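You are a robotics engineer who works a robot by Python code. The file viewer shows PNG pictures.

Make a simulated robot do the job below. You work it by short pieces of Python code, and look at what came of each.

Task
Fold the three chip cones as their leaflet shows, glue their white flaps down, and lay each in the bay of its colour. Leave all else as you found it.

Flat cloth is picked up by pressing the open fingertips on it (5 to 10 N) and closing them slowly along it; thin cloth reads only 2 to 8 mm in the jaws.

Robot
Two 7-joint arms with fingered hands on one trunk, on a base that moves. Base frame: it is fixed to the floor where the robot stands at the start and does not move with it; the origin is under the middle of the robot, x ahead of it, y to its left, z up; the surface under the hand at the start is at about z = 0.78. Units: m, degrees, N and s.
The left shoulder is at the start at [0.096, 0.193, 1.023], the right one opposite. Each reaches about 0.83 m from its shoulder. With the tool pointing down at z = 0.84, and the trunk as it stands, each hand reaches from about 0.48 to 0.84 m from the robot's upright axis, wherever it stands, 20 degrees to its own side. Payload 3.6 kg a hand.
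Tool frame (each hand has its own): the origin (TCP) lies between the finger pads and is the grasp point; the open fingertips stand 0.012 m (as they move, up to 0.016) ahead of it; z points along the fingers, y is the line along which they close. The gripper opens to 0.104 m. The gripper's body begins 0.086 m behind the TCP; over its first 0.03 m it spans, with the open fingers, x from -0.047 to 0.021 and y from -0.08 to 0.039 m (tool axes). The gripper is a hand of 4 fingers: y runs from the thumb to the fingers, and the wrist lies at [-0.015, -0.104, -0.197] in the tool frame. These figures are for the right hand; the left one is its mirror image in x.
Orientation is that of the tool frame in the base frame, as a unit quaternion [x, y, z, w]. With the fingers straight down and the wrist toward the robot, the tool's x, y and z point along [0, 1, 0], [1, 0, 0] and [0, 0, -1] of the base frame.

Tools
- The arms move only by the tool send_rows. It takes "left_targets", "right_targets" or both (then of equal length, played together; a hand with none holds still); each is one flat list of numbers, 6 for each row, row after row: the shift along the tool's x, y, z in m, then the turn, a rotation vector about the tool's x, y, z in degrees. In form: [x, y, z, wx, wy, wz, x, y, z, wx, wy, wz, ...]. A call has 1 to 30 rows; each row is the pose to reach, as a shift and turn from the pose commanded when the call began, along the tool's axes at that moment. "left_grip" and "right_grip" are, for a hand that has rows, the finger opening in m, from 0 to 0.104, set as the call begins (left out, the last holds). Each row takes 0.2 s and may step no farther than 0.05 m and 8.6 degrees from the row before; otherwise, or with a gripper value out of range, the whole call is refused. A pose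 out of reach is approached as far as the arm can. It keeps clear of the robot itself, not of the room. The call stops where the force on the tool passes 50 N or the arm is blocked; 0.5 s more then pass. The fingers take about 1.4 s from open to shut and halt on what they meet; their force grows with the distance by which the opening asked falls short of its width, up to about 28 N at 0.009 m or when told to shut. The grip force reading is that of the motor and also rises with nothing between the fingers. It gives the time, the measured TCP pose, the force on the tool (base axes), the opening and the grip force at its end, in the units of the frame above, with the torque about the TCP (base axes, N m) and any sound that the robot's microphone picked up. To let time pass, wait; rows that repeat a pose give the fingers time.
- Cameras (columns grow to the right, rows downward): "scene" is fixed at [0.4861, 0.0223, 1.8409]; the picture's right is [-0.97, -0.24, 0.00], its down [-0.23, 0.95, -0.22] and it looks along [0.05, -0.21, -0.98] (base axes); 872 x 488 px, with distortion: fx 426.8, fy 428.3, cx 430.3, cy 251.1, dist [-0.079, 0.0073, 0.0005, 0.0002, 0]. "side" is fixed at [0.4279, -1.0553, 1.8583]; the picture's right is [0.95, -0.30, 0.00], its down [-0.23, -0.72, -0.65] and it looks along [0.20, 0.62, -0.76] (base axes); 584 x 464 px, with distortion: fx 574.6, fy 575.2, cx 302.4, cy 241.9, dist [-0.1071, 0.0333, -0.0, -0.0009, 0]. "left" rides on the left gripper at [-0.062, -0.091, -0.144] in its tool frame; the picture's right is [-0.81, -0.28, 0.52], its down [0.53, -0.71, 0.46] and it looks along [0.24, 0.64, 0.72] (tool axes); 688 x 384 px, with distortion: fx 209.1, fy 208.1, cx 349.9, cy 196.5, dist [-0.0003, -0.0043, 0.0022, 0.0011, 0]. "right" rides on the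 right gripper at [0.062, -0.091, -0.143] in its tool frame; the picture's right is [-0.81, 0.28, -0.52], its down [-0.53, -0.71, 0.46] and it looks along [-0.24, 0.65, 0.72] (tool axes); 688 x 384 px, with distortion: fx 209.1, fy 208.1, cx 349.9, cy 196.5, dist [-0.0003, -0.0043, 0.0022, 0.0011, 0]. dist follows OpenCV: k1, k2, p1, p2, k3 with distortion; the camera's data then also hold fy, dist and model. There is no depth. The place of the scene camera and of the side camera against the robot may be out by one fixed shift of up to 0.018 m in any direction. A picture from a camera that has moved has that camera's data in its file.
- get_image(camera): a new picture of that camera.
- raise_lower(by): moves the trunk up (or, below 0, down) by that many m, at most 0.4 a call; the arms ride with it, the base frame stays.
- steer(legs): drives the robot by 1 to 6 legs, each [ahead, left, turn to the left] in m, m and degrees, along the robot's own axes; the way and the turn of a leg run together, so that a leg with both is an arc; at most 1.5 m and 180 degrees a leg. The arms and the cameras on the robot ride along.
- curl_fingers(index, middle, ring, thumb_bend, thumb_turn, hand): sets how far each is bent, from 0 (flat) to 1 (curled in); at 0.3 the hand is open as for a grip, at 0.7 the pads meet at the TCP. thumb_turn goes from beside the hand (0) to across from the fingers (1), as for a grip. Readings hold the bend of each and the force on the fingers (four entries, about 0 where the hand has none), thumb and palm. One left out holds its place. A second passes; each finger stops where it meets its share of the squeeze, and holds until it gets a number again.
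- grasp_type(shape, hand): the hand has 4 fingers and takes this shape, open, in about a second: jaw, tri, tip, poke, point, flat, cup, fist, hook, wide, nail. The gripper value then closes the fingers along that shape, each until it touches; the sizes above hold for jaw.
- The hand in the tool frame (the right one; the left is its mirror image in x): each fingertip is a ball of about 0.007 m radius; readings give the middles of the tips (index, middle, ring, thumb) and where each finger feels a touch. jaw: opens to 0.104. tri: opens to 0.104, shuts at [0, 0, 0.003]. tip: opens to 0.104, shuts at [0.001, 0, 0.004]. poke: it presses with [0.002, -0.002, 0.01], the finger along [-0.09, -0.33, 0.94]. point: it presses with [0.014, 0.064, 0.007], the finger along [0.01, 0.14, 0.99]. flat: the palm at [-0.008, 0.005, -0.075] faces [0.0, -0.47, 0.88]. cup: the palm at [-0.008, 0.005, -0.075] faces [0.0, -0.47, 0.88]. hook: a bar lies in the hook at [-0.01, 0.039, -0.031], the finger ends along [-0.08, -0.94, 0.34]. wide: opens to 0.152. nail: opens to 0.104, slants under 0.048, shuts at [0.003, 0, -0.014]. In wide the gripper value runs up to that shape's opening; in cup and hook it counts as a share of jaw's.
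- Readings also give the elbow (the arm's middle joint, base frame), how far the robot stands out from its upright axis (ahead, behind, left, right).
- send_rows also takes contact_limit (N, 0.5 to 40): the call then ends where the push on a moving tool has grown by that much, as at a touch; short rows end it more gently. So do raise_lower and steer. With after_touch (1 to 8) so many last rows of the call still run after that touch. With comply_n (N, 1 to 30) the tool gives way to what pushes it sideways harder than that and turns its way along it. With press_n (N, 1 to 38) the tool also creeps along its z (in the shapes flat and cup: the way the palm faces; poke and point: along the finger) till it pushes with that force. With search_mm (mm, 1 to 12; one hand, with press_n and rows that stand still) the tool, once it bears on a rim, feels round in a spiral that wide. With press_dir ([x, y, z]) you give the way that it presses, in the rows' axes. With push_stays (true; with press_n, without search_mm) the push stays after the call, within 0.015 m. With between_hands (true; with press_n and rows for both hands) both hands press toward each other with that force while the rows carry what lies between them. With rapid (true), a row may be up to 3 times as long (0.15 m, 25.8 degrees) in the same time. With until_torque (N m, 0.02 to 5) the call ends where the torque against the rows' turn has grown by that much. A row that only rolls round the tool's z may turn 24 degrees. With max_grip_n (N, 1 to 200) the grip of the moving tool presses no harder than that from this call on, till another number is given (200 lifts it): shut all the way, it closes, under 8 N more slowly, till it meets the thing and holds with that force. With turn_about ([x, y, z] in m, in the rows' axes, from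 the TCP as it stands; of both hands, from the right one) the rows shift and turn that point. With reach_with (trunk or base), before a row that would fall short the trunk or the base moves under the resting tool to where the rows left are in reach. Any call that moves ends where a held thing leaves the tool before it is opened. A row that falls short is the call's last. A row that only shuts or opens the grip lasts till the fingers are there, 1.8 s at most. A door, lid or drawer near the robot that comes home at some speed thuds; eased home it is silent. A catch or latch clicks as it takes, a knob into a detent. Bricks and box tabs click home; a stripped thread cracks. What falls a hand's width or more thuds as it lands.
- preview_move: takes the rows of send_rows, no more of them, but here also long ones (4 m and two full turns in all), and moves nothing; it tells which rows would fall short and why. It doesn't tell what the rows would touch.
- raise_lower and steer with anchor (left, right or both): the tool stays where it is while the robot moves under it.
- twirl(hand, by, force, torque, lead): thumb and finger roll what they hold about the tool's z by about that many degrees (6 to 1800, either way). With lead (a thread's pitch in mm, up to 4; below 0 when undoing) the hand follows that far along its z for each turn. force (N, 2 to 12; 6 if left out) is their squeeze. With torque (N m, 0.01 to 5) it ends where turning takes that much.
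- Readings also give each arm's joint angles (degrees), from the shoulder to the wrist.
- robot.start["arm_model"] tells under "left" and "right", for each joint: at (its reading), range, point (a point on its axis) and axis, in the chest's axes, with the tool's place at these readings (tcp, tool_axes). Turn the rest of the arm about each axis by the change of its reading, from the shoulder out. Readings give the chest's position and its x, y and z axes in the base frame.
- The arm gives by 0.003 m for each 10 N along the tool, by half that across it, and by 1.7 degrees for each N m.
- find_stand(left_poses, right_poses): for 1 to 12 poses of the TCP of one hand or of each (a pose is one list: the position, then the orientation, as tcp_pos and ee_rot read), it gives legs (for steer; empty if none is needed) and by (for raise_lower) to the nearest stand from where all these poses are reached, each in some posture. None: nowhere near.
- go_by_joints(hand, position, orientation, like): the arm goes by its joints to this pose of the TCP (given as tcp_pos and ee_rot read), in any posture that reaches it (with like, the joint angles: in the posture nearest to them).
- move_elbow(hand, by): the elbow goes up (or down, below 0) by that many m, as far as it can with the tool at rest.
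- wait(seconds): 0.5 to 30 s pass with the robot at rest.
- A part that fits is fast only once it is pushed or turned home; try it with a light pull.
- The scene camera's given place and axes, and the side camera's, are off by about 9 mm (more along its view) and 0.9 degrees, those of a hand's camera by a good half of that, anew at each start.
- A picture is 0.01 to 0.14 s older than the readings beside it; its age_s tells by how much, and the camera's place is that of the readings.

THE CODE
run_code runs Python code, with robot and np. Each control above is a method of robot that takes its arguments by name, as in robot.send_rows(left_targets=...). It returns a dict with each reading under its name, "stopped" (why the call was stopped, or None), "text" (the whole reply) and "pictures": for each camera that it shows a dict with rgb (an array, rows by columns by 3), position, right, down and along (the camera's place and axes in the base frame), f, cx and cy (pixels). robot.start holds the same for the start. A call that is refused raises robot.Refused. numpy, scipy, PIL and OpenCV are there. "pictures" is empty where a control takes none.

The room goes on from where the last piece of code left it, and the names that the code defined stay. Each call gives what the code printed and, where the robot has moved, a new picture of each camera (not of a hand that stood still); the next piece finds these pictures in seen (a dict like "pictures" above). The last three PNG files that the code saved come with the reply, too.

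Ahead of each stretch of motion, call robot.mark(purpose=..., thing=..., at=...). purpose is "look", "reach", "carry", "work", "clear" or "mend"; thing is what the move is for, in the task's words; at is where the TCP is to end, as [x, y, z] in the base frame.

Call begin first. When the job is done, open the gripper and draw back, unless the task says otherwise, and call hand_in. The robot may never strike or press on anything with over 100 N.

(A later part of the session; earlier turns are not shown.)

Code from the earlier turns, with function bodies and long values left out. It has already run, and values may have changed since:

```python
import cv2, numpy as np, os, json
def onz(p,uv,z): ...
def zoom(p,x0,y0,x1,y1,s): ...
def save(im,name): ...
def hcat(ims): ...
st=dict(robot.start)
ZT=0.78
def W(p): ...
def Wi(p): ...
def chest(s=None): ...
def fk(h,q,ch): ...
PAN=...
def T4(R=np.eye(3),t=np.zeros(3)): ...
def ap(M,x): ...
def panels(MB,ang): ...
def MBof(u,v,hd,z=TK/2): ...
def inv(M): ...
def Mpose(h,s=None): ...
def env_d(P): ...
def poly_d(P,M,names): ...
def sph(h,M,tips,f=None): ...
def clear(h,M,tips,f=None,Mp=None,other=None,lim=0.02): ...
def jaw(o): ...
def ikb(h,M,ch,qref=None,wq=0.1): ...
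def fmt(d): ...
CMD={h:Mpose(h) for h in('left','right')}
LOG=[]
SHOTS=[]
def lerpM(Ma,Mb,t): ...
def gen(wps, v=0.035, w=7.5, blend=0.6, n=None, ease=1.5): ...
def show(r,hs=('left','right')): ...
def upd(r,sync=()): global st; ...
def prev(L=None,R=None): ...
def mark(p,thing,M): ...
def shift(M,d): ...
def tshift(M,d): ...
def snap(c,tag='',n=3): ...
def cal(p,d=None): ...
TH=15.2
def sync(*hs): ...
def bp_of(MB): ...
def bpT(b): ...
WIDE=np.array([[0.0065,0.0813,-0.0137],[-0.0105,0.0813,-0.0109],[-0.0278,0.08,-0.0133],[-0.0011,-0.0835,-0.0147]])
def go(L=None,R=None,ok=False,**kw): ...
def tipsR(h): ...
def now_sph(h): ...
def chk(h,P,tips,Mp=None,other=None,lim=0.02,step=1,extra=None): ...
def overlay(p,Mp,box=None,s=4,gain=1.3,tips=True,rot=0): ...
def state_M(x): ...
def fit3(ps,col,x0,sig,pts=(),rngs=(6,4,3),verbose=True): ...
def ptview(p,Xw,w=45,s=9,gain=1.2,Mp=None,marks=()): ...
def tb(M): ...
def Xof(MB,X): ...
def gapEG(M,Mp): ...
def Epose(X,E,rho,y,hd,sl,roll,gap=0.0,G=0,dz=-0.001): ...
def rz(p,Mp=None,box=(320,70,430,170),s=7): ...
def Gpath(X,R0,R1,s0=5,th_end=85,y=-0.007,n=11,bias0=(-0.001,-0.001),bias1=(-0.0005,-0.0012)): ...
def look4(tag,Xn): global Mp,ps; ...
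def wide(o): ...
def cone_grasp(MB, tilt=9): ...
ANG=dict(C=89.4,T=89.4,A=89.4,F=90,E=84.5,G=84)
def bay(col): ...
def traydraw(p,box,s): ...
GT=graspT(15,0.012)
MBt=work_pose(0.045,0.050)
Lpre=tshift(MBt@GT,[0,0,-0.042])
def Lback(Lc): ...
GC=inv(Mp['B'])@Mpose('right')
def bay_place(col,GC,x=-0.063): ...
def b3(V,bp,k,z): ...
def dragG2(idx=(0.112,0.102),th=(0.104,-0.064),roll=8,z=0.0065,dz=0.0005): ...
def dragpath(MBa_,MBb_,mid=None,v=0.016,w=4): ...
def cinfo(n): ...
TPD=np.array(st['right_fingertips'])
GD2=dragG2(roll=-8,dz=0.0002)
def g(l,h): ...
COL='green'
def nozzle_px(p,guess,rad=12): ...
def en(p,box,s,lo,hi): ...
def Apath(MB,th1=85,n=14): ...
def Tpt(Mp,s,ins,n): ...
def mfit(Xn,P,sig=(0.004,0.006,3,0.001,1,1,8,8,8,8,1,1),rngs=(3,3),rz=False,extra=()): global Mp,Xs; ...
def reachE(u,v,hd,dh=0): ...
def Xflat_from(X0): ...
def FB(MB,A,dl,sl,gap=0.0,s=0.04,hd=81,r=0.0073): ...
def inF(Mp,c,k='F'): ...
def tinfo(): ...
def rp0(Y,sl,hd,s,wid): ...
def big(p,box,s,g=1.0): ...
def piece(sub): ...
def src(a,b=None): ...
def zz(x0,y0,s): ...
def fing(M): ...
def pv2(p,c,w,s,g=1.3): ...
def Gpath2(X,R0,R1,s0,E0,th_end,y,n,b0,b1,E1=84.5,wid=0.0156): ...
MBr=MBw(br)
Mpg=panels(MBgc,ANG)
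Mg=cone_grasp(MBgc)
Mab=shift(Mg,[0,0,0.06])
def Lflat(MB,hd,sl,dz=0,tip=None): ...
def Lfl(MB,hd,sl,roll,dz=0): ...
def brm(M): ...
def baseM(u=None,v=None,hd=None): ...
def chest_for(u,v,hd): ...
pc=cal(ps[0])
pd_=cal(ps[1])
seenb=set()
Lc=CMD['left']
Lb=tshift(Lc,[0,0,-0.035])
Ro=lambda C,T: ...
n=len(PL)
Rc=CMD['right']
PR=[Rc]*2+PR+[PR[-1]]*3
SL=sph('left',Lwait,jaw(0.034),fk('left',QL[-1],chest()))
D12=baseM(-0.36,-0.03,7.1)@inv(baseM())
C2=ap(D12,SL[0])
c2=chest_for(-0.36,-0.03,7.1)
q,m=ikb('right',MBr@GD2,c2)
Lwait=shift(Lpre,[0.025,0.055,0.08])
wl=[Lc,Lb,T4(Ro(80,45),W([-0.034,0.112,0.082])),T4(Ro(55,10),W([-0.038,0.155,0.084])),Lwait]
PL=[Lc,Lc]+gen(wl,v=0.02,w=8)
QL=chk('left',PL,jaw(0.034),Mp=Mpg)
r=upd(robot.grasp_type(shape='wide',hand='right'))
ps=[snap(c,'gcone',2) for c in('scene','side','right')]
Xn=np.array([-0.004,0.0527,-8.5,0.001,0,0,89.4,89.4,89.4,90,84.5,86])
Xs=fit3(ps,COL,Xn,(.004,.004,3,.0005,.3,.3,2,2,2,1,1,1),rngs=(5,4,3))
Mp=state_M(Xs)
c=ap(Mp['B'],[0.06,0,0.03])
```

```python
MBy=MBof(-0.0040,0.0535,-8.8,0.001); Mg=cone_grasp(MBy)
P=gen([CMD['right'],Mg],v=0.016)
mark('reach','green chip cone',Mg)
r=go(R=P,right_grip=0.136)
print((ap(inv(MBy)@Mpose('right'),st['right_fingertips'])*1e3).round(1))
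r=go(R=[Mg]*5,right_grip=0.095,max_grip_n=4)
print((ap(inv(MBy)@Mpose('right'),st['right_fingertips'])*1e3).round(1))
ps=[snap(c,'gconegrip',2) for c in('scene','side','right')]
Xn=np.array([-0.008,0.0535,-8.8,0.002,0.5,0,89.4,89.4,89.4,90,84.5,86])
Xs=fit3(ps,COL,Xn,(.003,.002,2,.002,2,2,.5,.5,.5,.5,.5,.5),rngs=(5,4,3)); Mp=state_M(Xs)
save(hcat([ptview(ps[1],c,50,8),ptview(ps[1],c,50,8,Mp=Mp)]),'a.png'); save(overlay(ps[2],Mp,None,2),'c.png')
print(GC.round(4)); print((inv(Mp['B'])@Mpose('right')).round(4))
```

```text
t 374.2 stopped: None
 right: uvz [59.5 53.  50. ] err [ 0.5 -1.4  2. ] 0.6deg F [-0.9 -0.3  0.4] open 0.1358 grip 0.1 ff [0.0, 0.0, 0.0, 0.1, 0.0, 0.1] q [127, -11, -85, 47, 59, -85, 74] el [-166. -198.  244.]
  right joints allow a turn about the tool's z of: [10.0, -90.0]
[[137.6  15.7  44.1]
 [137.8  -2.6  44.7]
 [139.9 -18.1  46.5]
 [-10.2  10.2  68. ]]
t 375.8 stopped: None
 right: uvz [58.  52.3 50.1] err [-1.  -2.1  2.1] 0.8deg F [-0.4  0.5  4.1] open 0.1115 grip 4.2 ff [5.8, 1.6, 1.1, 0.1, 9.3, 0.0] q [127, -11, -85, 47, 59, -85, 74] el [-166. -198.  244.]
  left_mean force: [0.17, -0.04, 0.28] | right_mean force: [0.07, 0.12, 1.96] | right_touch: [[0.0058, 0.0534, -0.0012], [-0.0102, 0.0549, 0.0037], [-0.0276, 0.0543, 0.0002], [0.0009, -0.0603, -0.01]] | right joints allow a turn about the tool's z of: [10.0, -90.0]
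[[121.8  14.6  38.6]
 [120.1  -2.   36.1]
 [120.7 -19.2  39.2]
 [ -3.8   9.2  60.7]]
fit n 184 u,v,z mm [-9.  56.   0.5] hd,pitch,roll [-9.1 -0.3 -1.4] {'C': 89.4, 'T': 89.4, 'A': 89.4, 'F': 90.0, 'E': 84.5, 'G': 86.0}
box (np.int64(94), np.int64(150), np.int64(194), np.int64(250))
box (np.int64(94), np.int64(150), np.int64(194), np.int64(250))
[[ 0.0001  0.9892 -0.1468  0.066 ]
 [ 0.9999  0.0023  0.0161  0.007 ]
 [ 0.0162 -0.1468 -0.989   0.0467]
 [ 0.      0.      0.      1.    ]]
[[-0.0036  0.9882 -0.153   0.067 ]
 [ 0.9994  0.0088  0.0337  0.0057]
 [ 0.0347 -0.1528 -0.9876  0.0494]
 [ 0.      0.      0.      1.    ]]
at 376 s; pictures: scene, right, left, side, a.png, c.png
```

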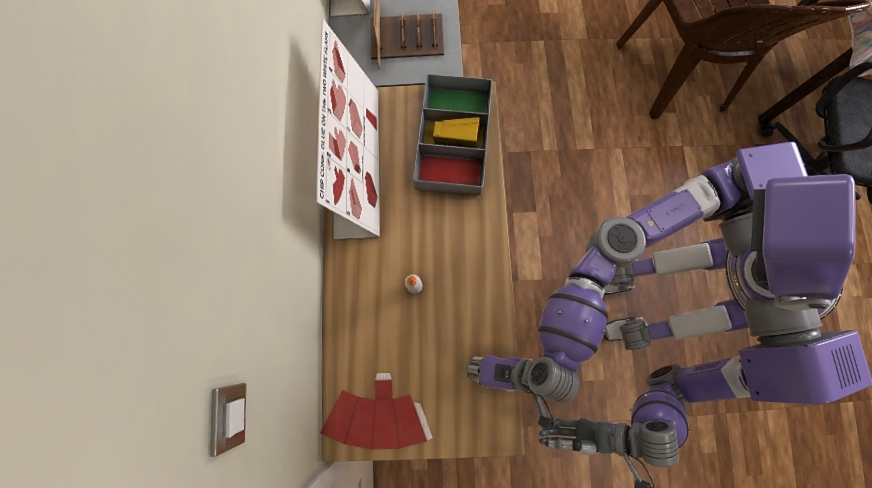

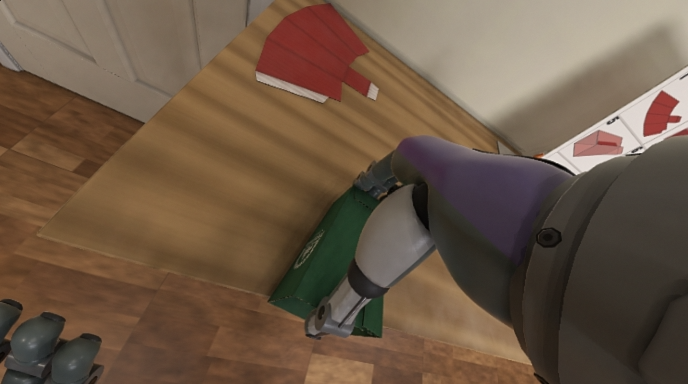

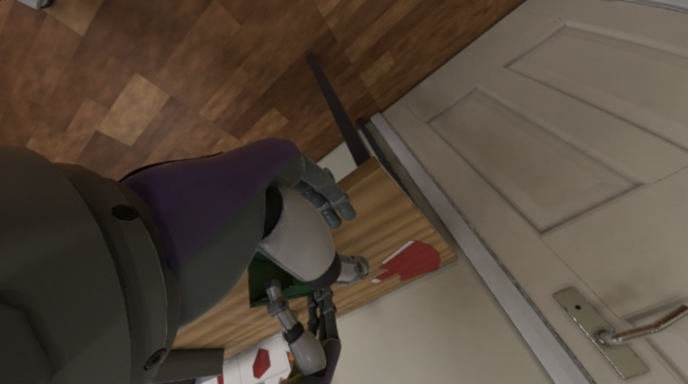

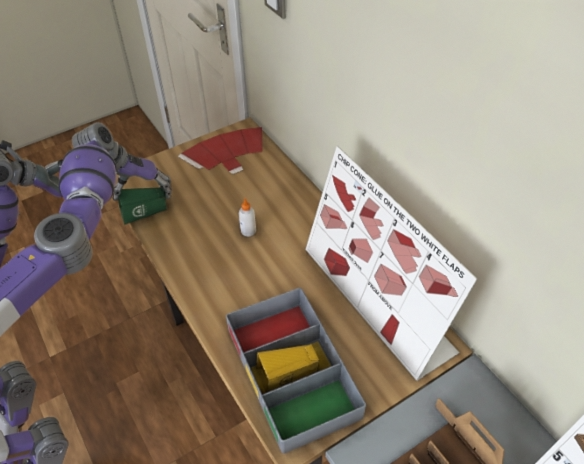

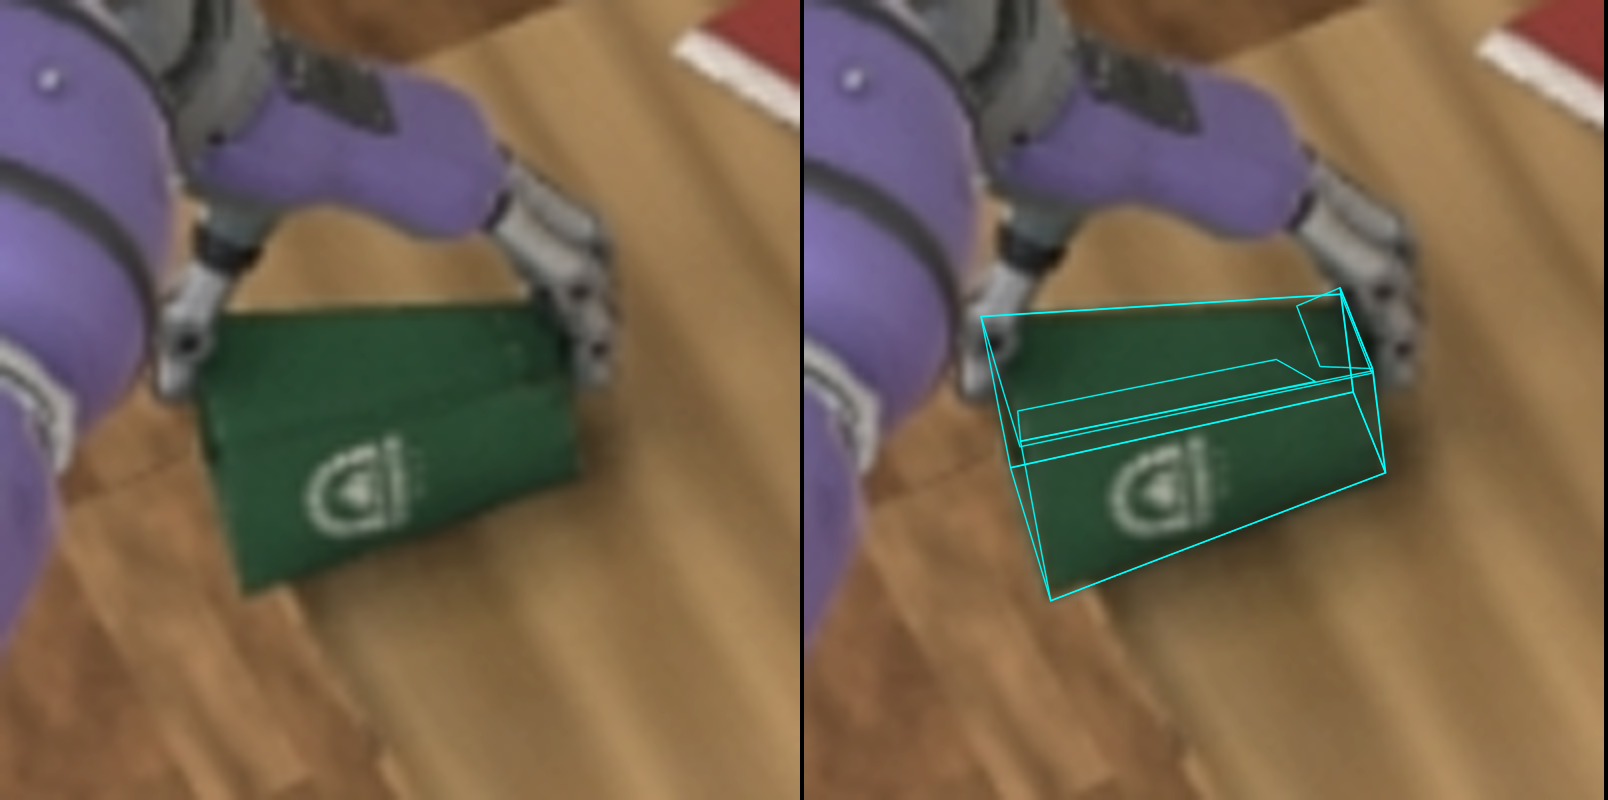

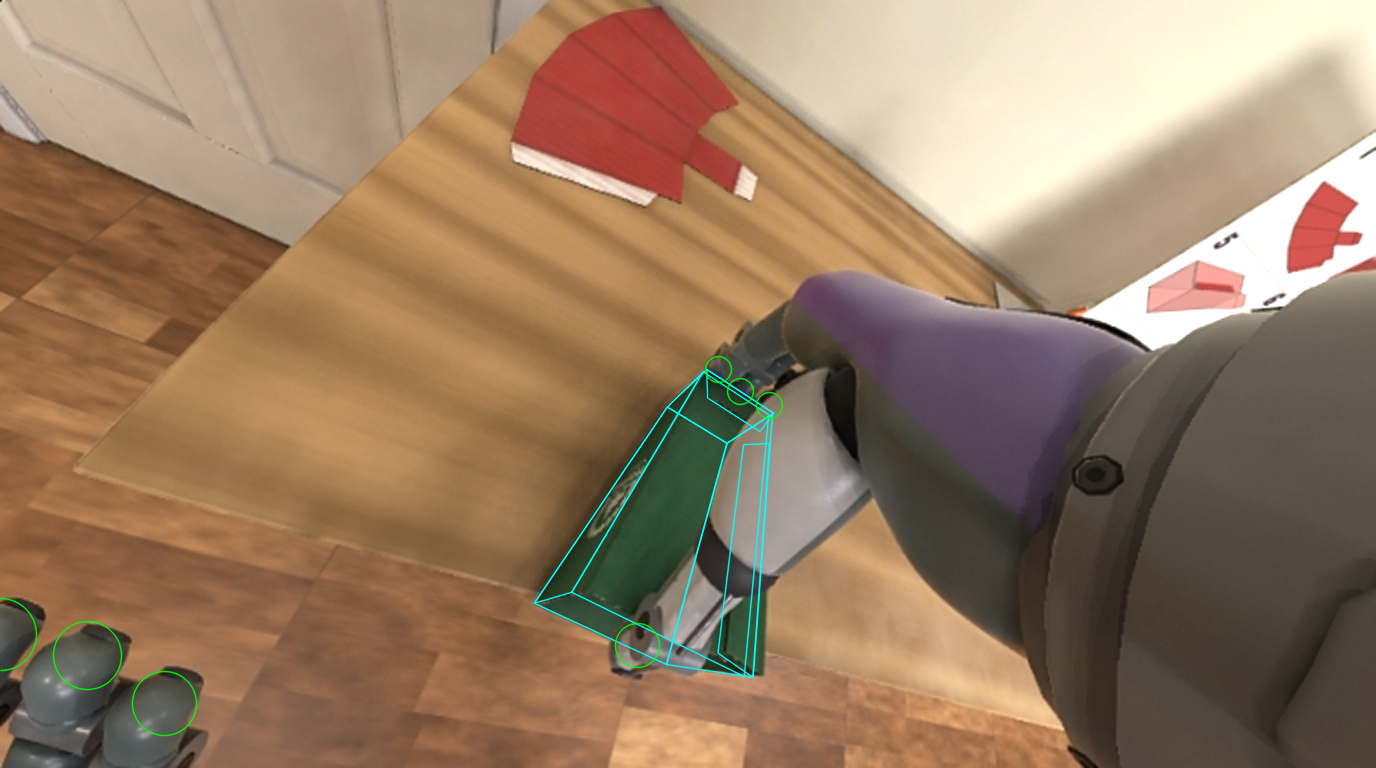

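```python
GCy=GC.copy(); GC=inv(MBof(-0.0085,0.054,-9.0,0.001))@Mpose('right')
Mpl=bay_place('green',GC,-0.0645); print(tb(Mpl),(ap(inv(bay('green'))@Mpl,st['right_fingertips'])*1e3).round(1))
Rc=CMD['right']; Mhi=shift(Mpl,[0,0,0.075])
P=gen([Rc,shift(Rc,[0.002,-0.004,0.045]),shift(lerpM(Rc,Mhi,0.3),[0,0,0.075]),shift(lerpM(Rc,Mhi,0.9),[0,0,0.034]),Mhi],v=0.038,ease=2.5)
Mpb=panels(bay('yellow')@T4(t=[-0.0645,0,0.005]),ANG)
chk('right',P,tipsR('right'),other=now_sph('left'),Mp=Mpb,lim=0.04)
cpts=[[0,.034,0],[0,-.034,0],[.115,.021,0],[.115,-.021,0]]
cc=[ap(M@inv(GC),cpts) for M in P]; print('cone-tray',min(env_d(c)['tray'].min() for c in cc),'cone-yellow',min(poly_d(c,Mpb[k],PAN[k]).min() for c in cc for k in 'TF'),'bottle',min(env_d(c)['bottle'].min() for c in cc))
rp=prev(R=P); assert 'every row' in rp['text']
mark('carry','green chip cone',Mpl)
r=go(R=P)
ps=[snap(c,'goverbay',2) for c in('scene','side','right')]
MBn=Mpose('right')@inv(GC); Mp=panels(MBn,ANG); c=ap(MBn,[0.06,0,0])
save(hcat([ptview(ps[0],c,60,6,Mp=Mp),ptview(ps[1],c,70,6,Mp=Mp)]),'a.png'); save(overlay(ps[2],Mp,None,2),'c.png'); save(traydraw(ps[2],(80,100,460,384),4),'b.png')
```

```text
[ 112.5 -649.7   53.6] [[ 61.7  15.2  43.1]
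 [ 60.1  -1.4  40.6]
 [ 60.8 -18.5  43.7]
 [-63.8   9.4  65.2]]
right 23 rows margin 11 maxstep 12 (array([128., -12., -85.,  44.,  60., -85.,  72.]), array([137.,  50., -81.,  20.,  84., -75., -15.]))
    table:35(mid7@0)
cone-tray 0.01849999999999999 cone-yellow 0.02157348017289164 bottle 0.10126533551584577
preview: every row is in reach
right fingertips at the last pose, as now bent (base frame): [[0.647, -0.585, 0.896], [0.647, -0.602, 0.894], [0.65, -0.618, 0.898], [0.523, -0.606, 0.918]]
t 380.8 stopped: None
 right: uvz [ 112.  -651.   128.2] err [-0.5 -1.3 -0.4] 0.5deg F [ 0.2  0.4 -0.9] open 0.1118 grip 3.5 ff [4.6, 1.4, 1.0, 0.1, 7.6, 0.1] q [135, 50, -71, 21, 77, -76, -16] el [-213. -518.  280.]
  right_touch: [[0.0055, 0.0539, 0.0007], [-0.0099, 0.0542, 0.0043], [-0.0271, 0.0542, -0.0001], [0.0002, -0.0597, -0.0096]] | right joints allow a turn about the tool's z of: [60.0, 0.0]
box (np.int64(400), np.int64(29), np.int64(520), np.int64(149))
box (np.int64(239), np.int64(327), np.int64(379), np.int64(467))
at 381 s; pictures: scene, right, left, side, a.png, c.png, b.png
```

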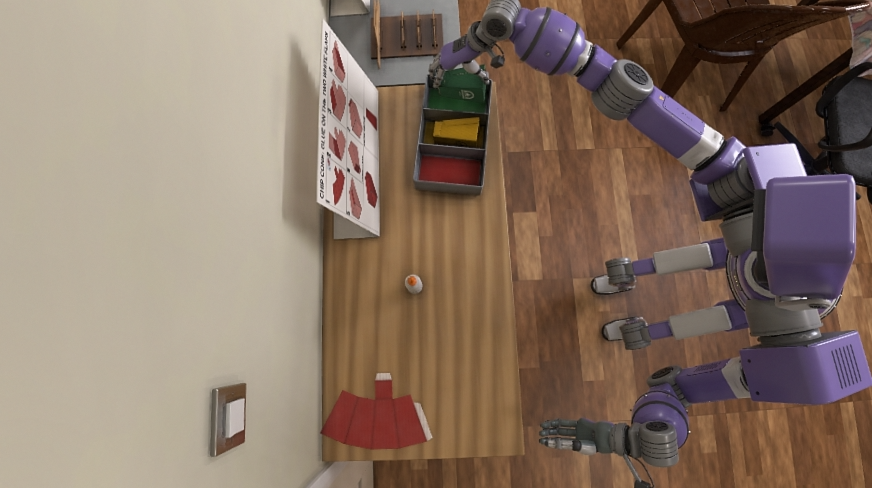

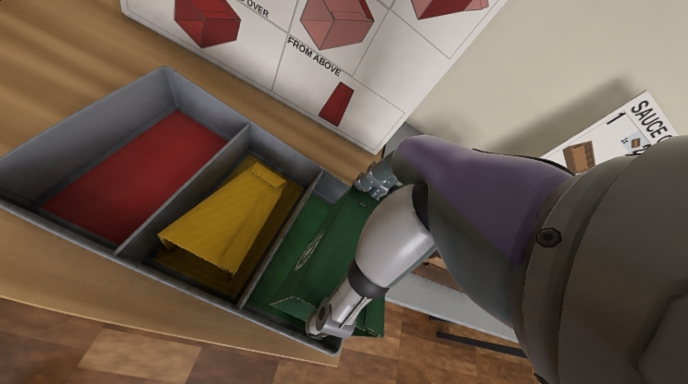

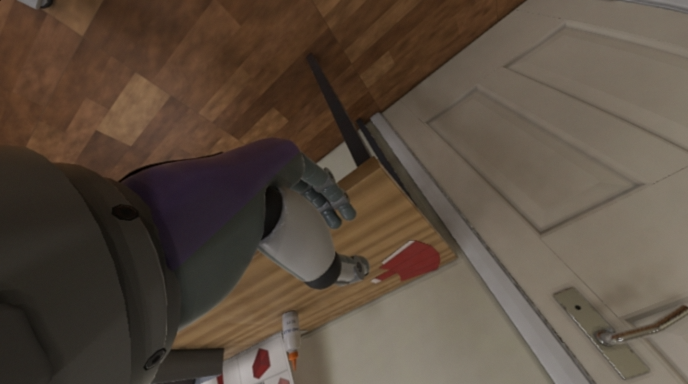

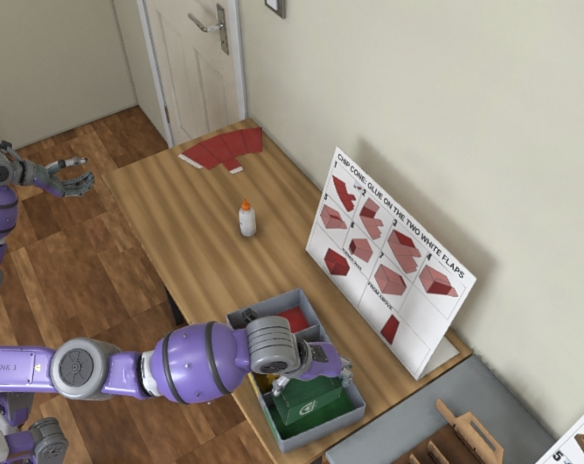

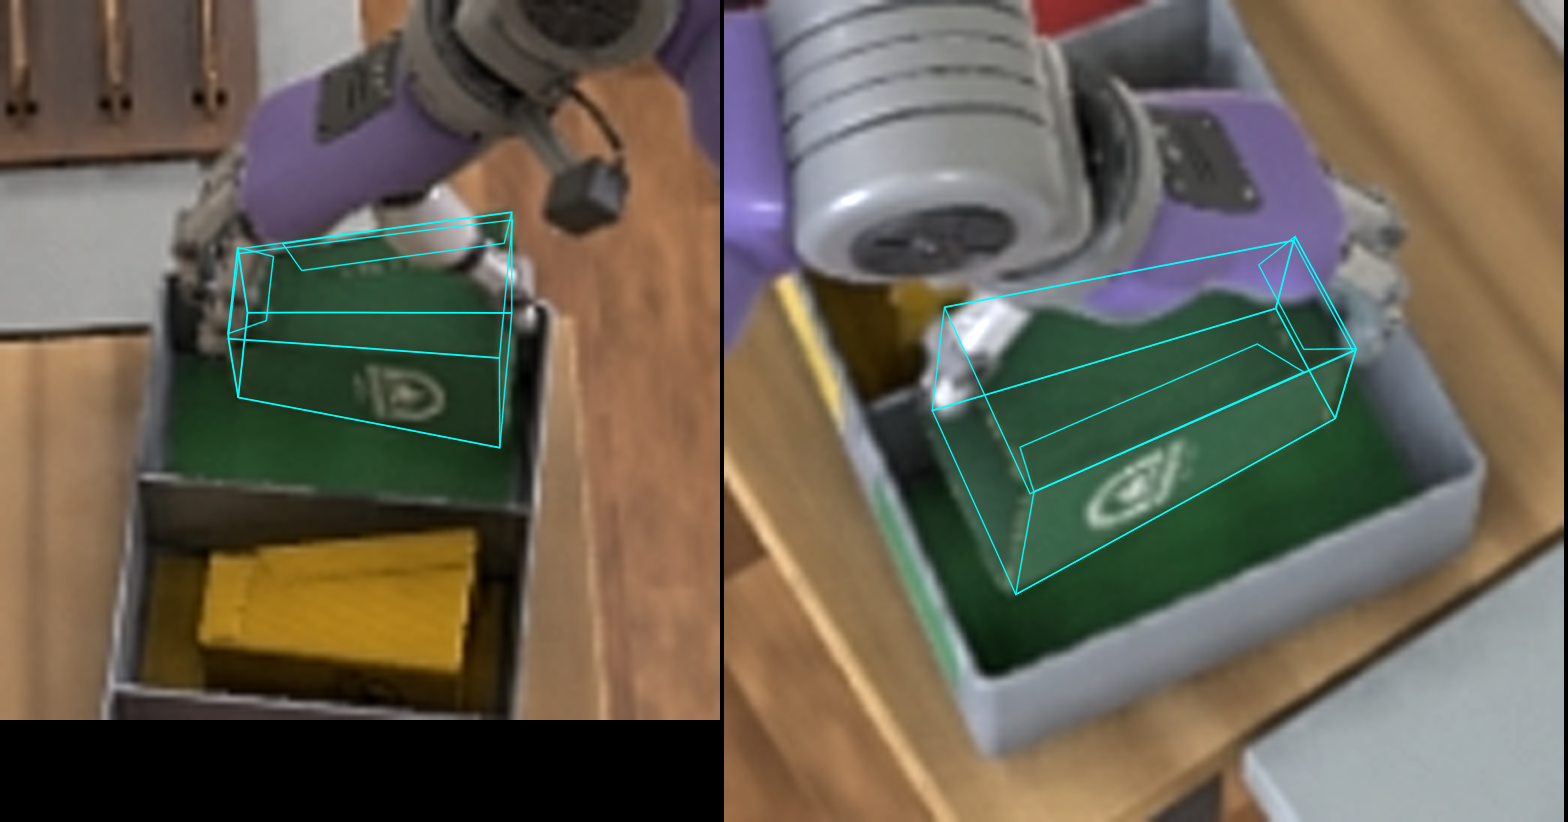

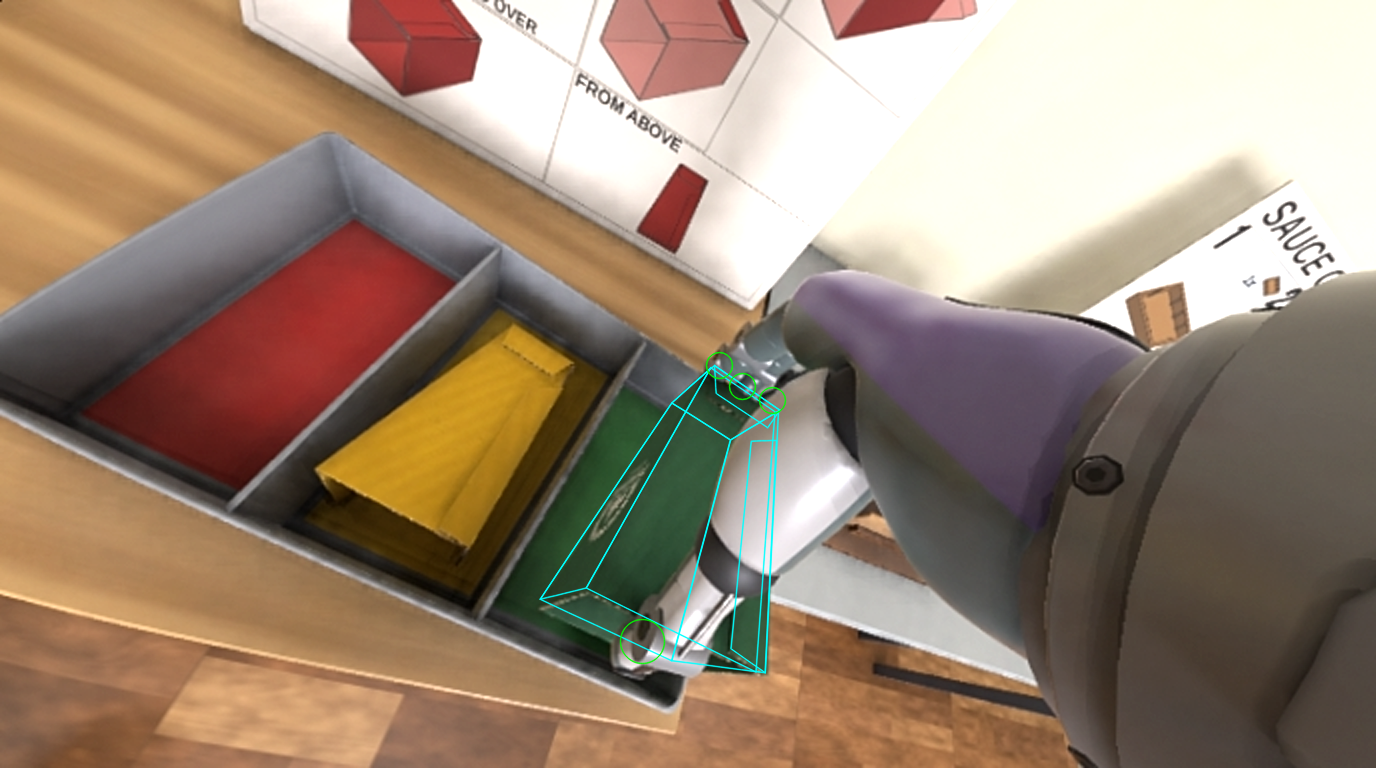

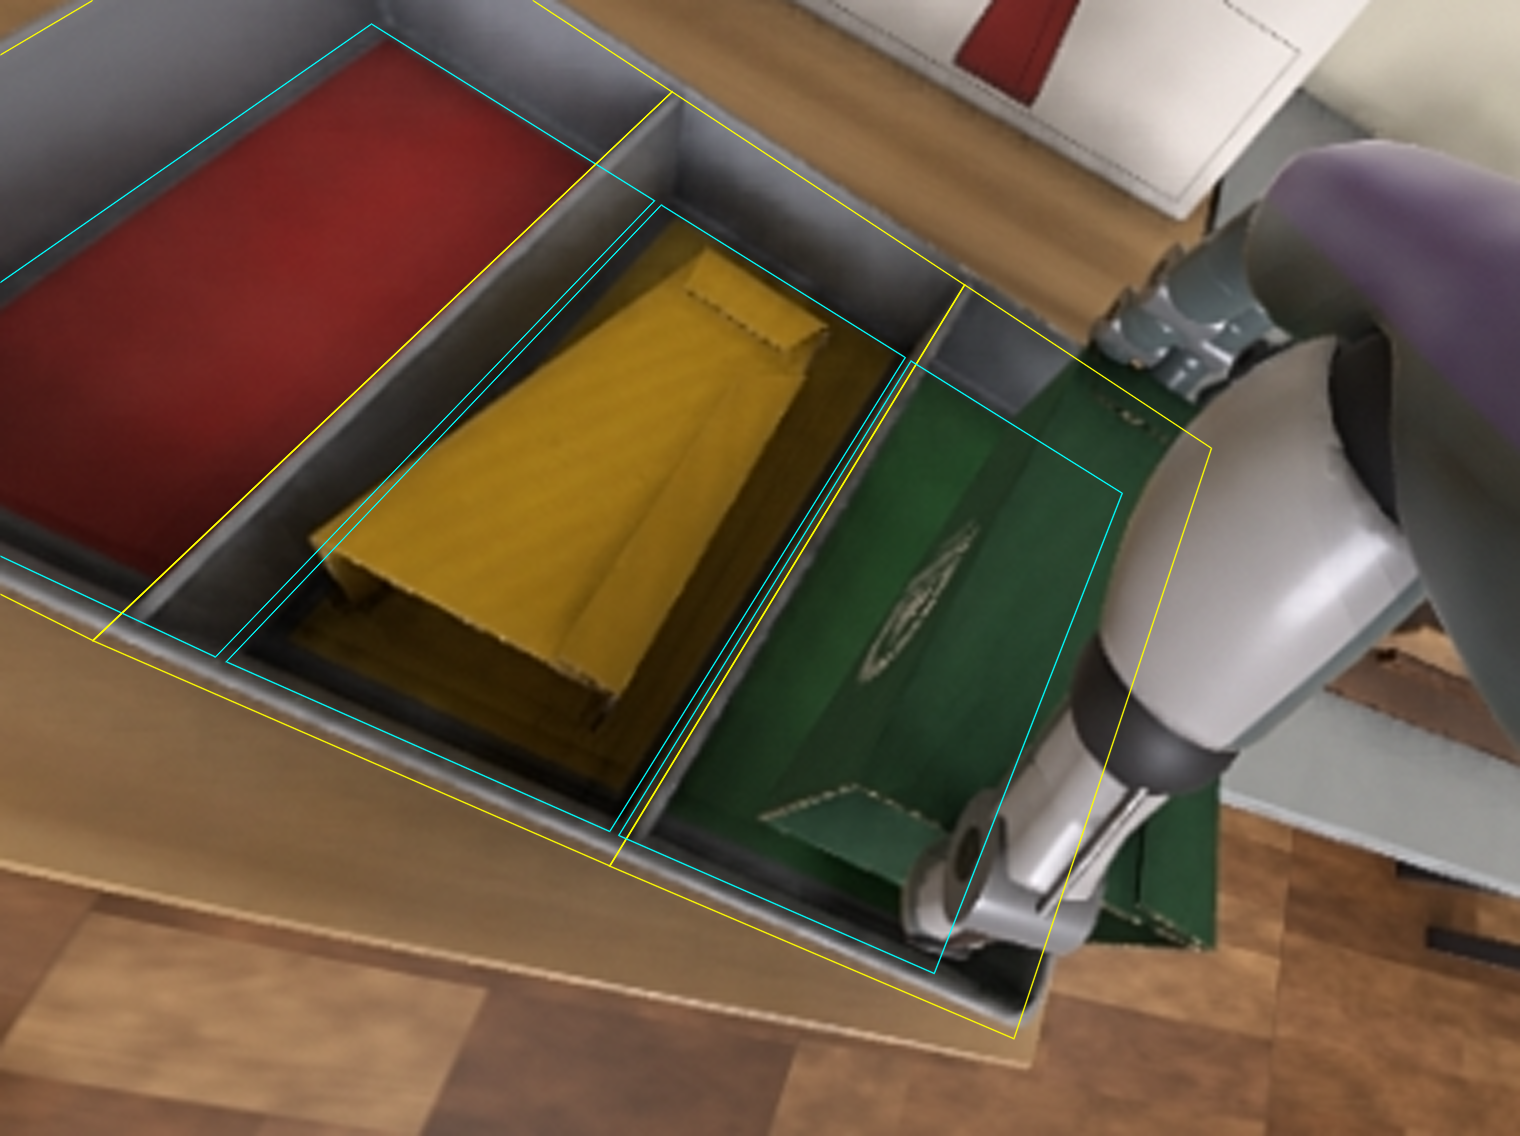

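```python
Mpl=bay_place('green',GC,-0.0632)
mark('carry','green chip cone',Mpl)
r=go(R=gen([CMD['right'],shift(Mpl,[0,0,0.007])],v=0.018))
r=go(R=[shift(Mpl,[0,0,z]) for z in(0.003,-0.001,-0.004)],contact_limit=1.0,ok=True)
print((ap(inv(bay('green'))@Mpose('right'),st['right_fingertips'])*1e3).round(1), (inv(bay('green'))@Mpose('right')@inv(GC))[:3,3]*1e3)
# plan: rise, then a travel pose that after the drive is above the red blank
S2=(-0.36,-0.03,7.1); D12=baseM(*S2)@inv(baseM())
GD2=dragG2(roll=-8,dz=0.0002); Mhov2=shift(MBr@GD2,[0,0,0.03]); Mtr=inv(D12)@Mhov2; print(tb(Mtr),tb(Mhov2))
sync('right'); Rc=CMD['right']; Mup=shift(Rc,[0,0,0.052])
P2=gen([Mup,shift(lerpM(Mup,Mtr,0.15),[-0.005,0,0.04]),shift(lerpM(Mup,Mtr,0.5),[-0.02,0,0.05]),shift(Mtr,[-0.005,-0.06,0.025]),Mtr],v=0.036,ease=2)
Mpb2=panels(bay('green')@T4(t=[-0.0645,0,0.005]),ANG)
chk('right',P2,TPD,Mp=Mpb,other=now_sph('left'),lim=0.06); chk('right',P2,TPD,Mp=Mpb2,lim=0.03)
Sx=sph('right',Mtr,TPD)
for t in np.linspace(0,1,6):
    Dt=lerpM(np.eye(4),D12,t); print({k:round(float((d-Sx[1]).min())*1e3) for k,d in env_d(ap(Dt,Sx[0])).items()})
```

```text
t 382.3 stopped: None
 right: uvz [ 114.9 -653.    58.1] err [ 1.1 -3.1 -2.5] 0.4deg F [-0.1  0.1 -0.6] open 0.1118 grip 3.8 ff [4.4, 1.5, 1.0, 0.0, 7.5, 0.0] q [124, 54, -68, 28, 79, -70, -13] el [-221. -530.  242.]
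  right_touch: [[0.0055, 0.0541, 0.0], [-0.0111, 0.054, 0.0045], [-0.0267, 0.0545, 0.0001], [-0.0004, -0.0602, -0.0091]] | right joints allow a turn about the tool's z of: [60.0, 0.0]
t 383.4 stopped: stopped in row 3 (right hand): the force on the tool changed by as much as was asked; the commanded pose now lies on the row's line, as far along as the tool got
 right: uvz [ 112.8 -652.5   56.6] err [-0.9 -2.6  7. ] 0.5deg F [ 1.  -0.4  0.5] open 0.1118 grip 3.9 ff [4.8, 1.4, 1.0, 0.0, 7.8, 0.0] q [123, 55, -68, 30, 79, -69, -12] el [-225. -536.  238.]
  right_touch: [[0.0058, 0.0539, 0.0], [-0.0107, 0.0543, 0.004], [-0.027, 0.0537, -0.0006], [-0.0011, -0.06, -0.0101]] | right joints allow a turn about the tool's z of: [60.0, 0.0] | stopped in row 3 (right hand): the force on the tool changed by as much as was asked; the commanded pose now lies on the row's line, as far along as the tool got
[[ 61.5  12.8  46.7]
 [ 60.9  -4.1  44. ]
 [ 60.7 -20.5  48.8]
 [-63.1   5.4  67.9]] [-63.3849  -2.4384   6.978 ]
[130.8 -10.1  23.4] [346.3 103.5  23.4]
right 21 rows margin 14 maxstep 12 (array([130.,  55., -69.,  32.,  76., -75., -10.]), array([125.,  -9., -91.,  40.,  52., -76.,  62.]))
    tray:45(idx7@0) bottle:-0(mid7@15) table:30(idx7@20)
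right 21 rows margin 14 maxstep 12 (array([130.,  55., -69.,  32.,  76., -75., -10.]), array([125.,  -9., -91.,  40.,  52., -76.,  62.]))
    bottle:-0(mid7@15)
{'table': 30, 'wall': 239, 'tray': 356, 'leaflet': 266, 'bottle': 98}
{'table': 30, 'wall': 196, 'tray': 385, 'leaflet': 274, 'bottle': 119}
{'table': 30, 'wall': 153, 'tray': 413, 'leaflet': 289, 'bottle': 144}
{'table': 30, 'wall': 110, 'tray': 442, 'leaflet': 310, 'bottle': 171}
{'table': 30, 'wall': 67, 'tray': 471, 'leaflet': 333, 'bottle': 202}
{'table': 30, 'wall': 24, 'tray': 502, 'leaflet': 356, 'bottle': 234}
at 383 s; pictures: scene, right, side
```

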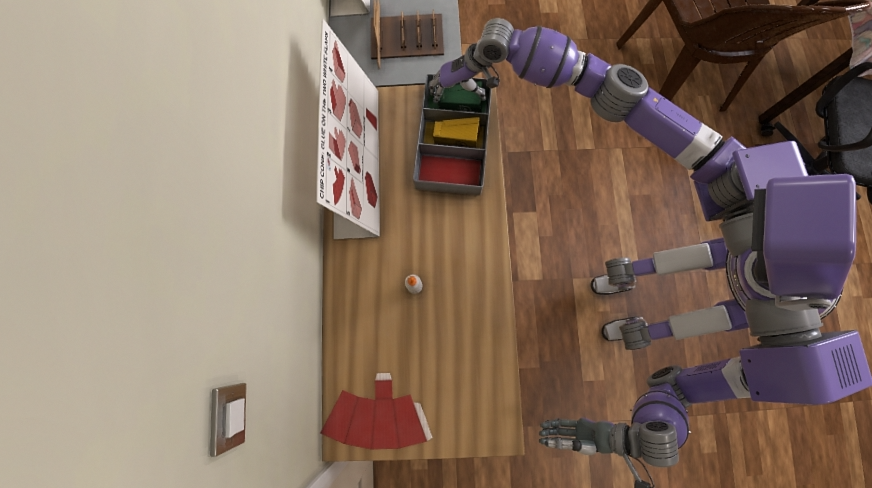

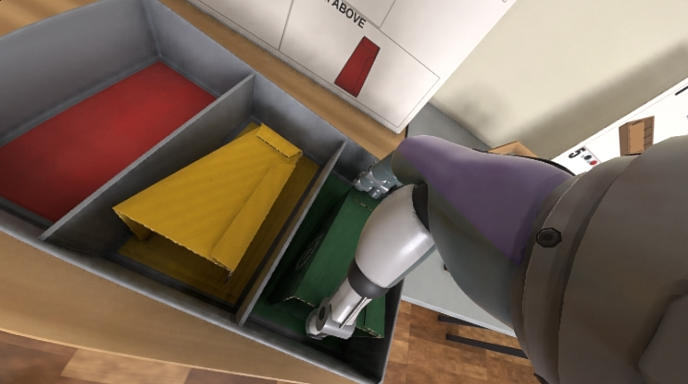

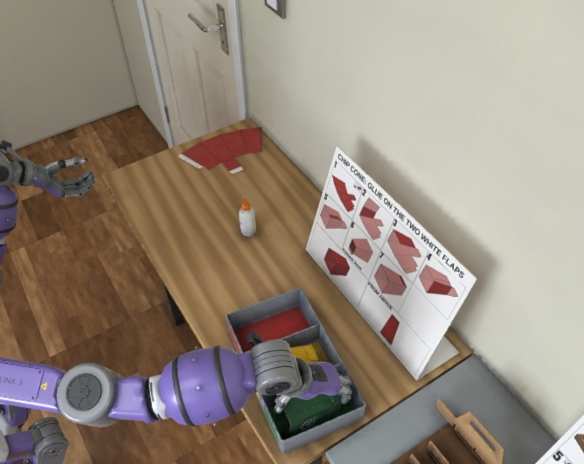

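```python
Mtr=shift(inv(D12)@Mhov2,[-0.075,0,0.03]); print(tb(Mtr))
P1=[Rc,Rc]+gen([Rc,Mup],v=0.016,n=4)
P2=gen([Mup,shift(lerpM(Mup,Mtr,0.15),[-0.003,0,0.03]),shift(lerpM(Mup,Mtr,0.5),[-0.015,0,0.035]),Mtr],v=0.036,ease=2)
Q=chk('right',P2,TPD,Mp=Mpb,other=now_sph('left'),lim=0.06)
w=min(clear('right',M,TPD,lim=1)['bottle'][0] for M in P2); print(w); assert w>35
rp=prev(R=P1+P2); assert 'every row' in rp['text']
mark('clear','green chip cone',Mup)
r=go(R=P1,right_grip=0.121,max_grip_n=200)
pg=snap('right','gbay',2)
mark('reach','red chip cone',MBr@GD2)
r=go(R=P2,right_grip=0.152)
ps=[snap(c,'gbay',2) for c in('scene','side')]; c=ap(bay('yellow'),[0,-0.04,0.03])
save(hcat([ptview(ps[0],c,50,8),ptview(ps[1],c,80,5)]),'a.png'); save(np.clip(zoom(pg,100,100,440,384,4)*1.3,0,255).astype(np.uint8),'b.png')
```

```text
[ 55.8 -10.1  53.4]
right 21 rows margin 24 maxstep 13 (array([130.,  55., -69.,  33.,  76., -75.,  -9.]), array([ 135.,    1., -101.,   70.,   63.,  -84.,   81.]))
    tray:45(idx7@0) bottle:56(mid7@15)
55.6
preview: every row is in reach
right fingertips at the last pose, as now bent (base frame): [[0.423, 0.024, 0.831], [0.427, 0.007, 0.831], [0.428, -0.008, 0.838], [0.301, -0.006, 0.835]]
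t 386.1 stopped: None
 right: uvz [ 113.6 -652.5  106.5] err [ 0.7  0.  -2.1] 0.3deg F [ 0.2  0.4 -0.5] open 0.1177 grip 0.1 ff [0.1, 0.0, 0.0, 0.0, 0.1, 0.0] q [131, 52, -67, 23, 75, -74, -15] el [-215. -524.  266.]
  right joints allow a turn about the tool's z of: [60.0, 0.0]
t 390.8 stopped: None
 right: uvz [55.2 -8.2 53.2] err [-0.5  1.8 -0.2] 0.2deg F [ 0.5 -0.4  0.5] open 0.1514 grip 0.0 ff [0.1, 0.0, 0.1, 0.0, 0.0, 0.0] q [124, 1, -84, 70, 48, -94, 75] el [-145. -262.  231.]
  right joints allow a turn about the tool's z of: [40.0, -100.0]
box (np.int64(406), np.int64(70), np.int64(506), np.int64(170))
box (np.int64(218), np.int64(301), np.int64(378), np.int64(461))
at 391 s; pictures: scene, right, left, side, a.png, b.png
```

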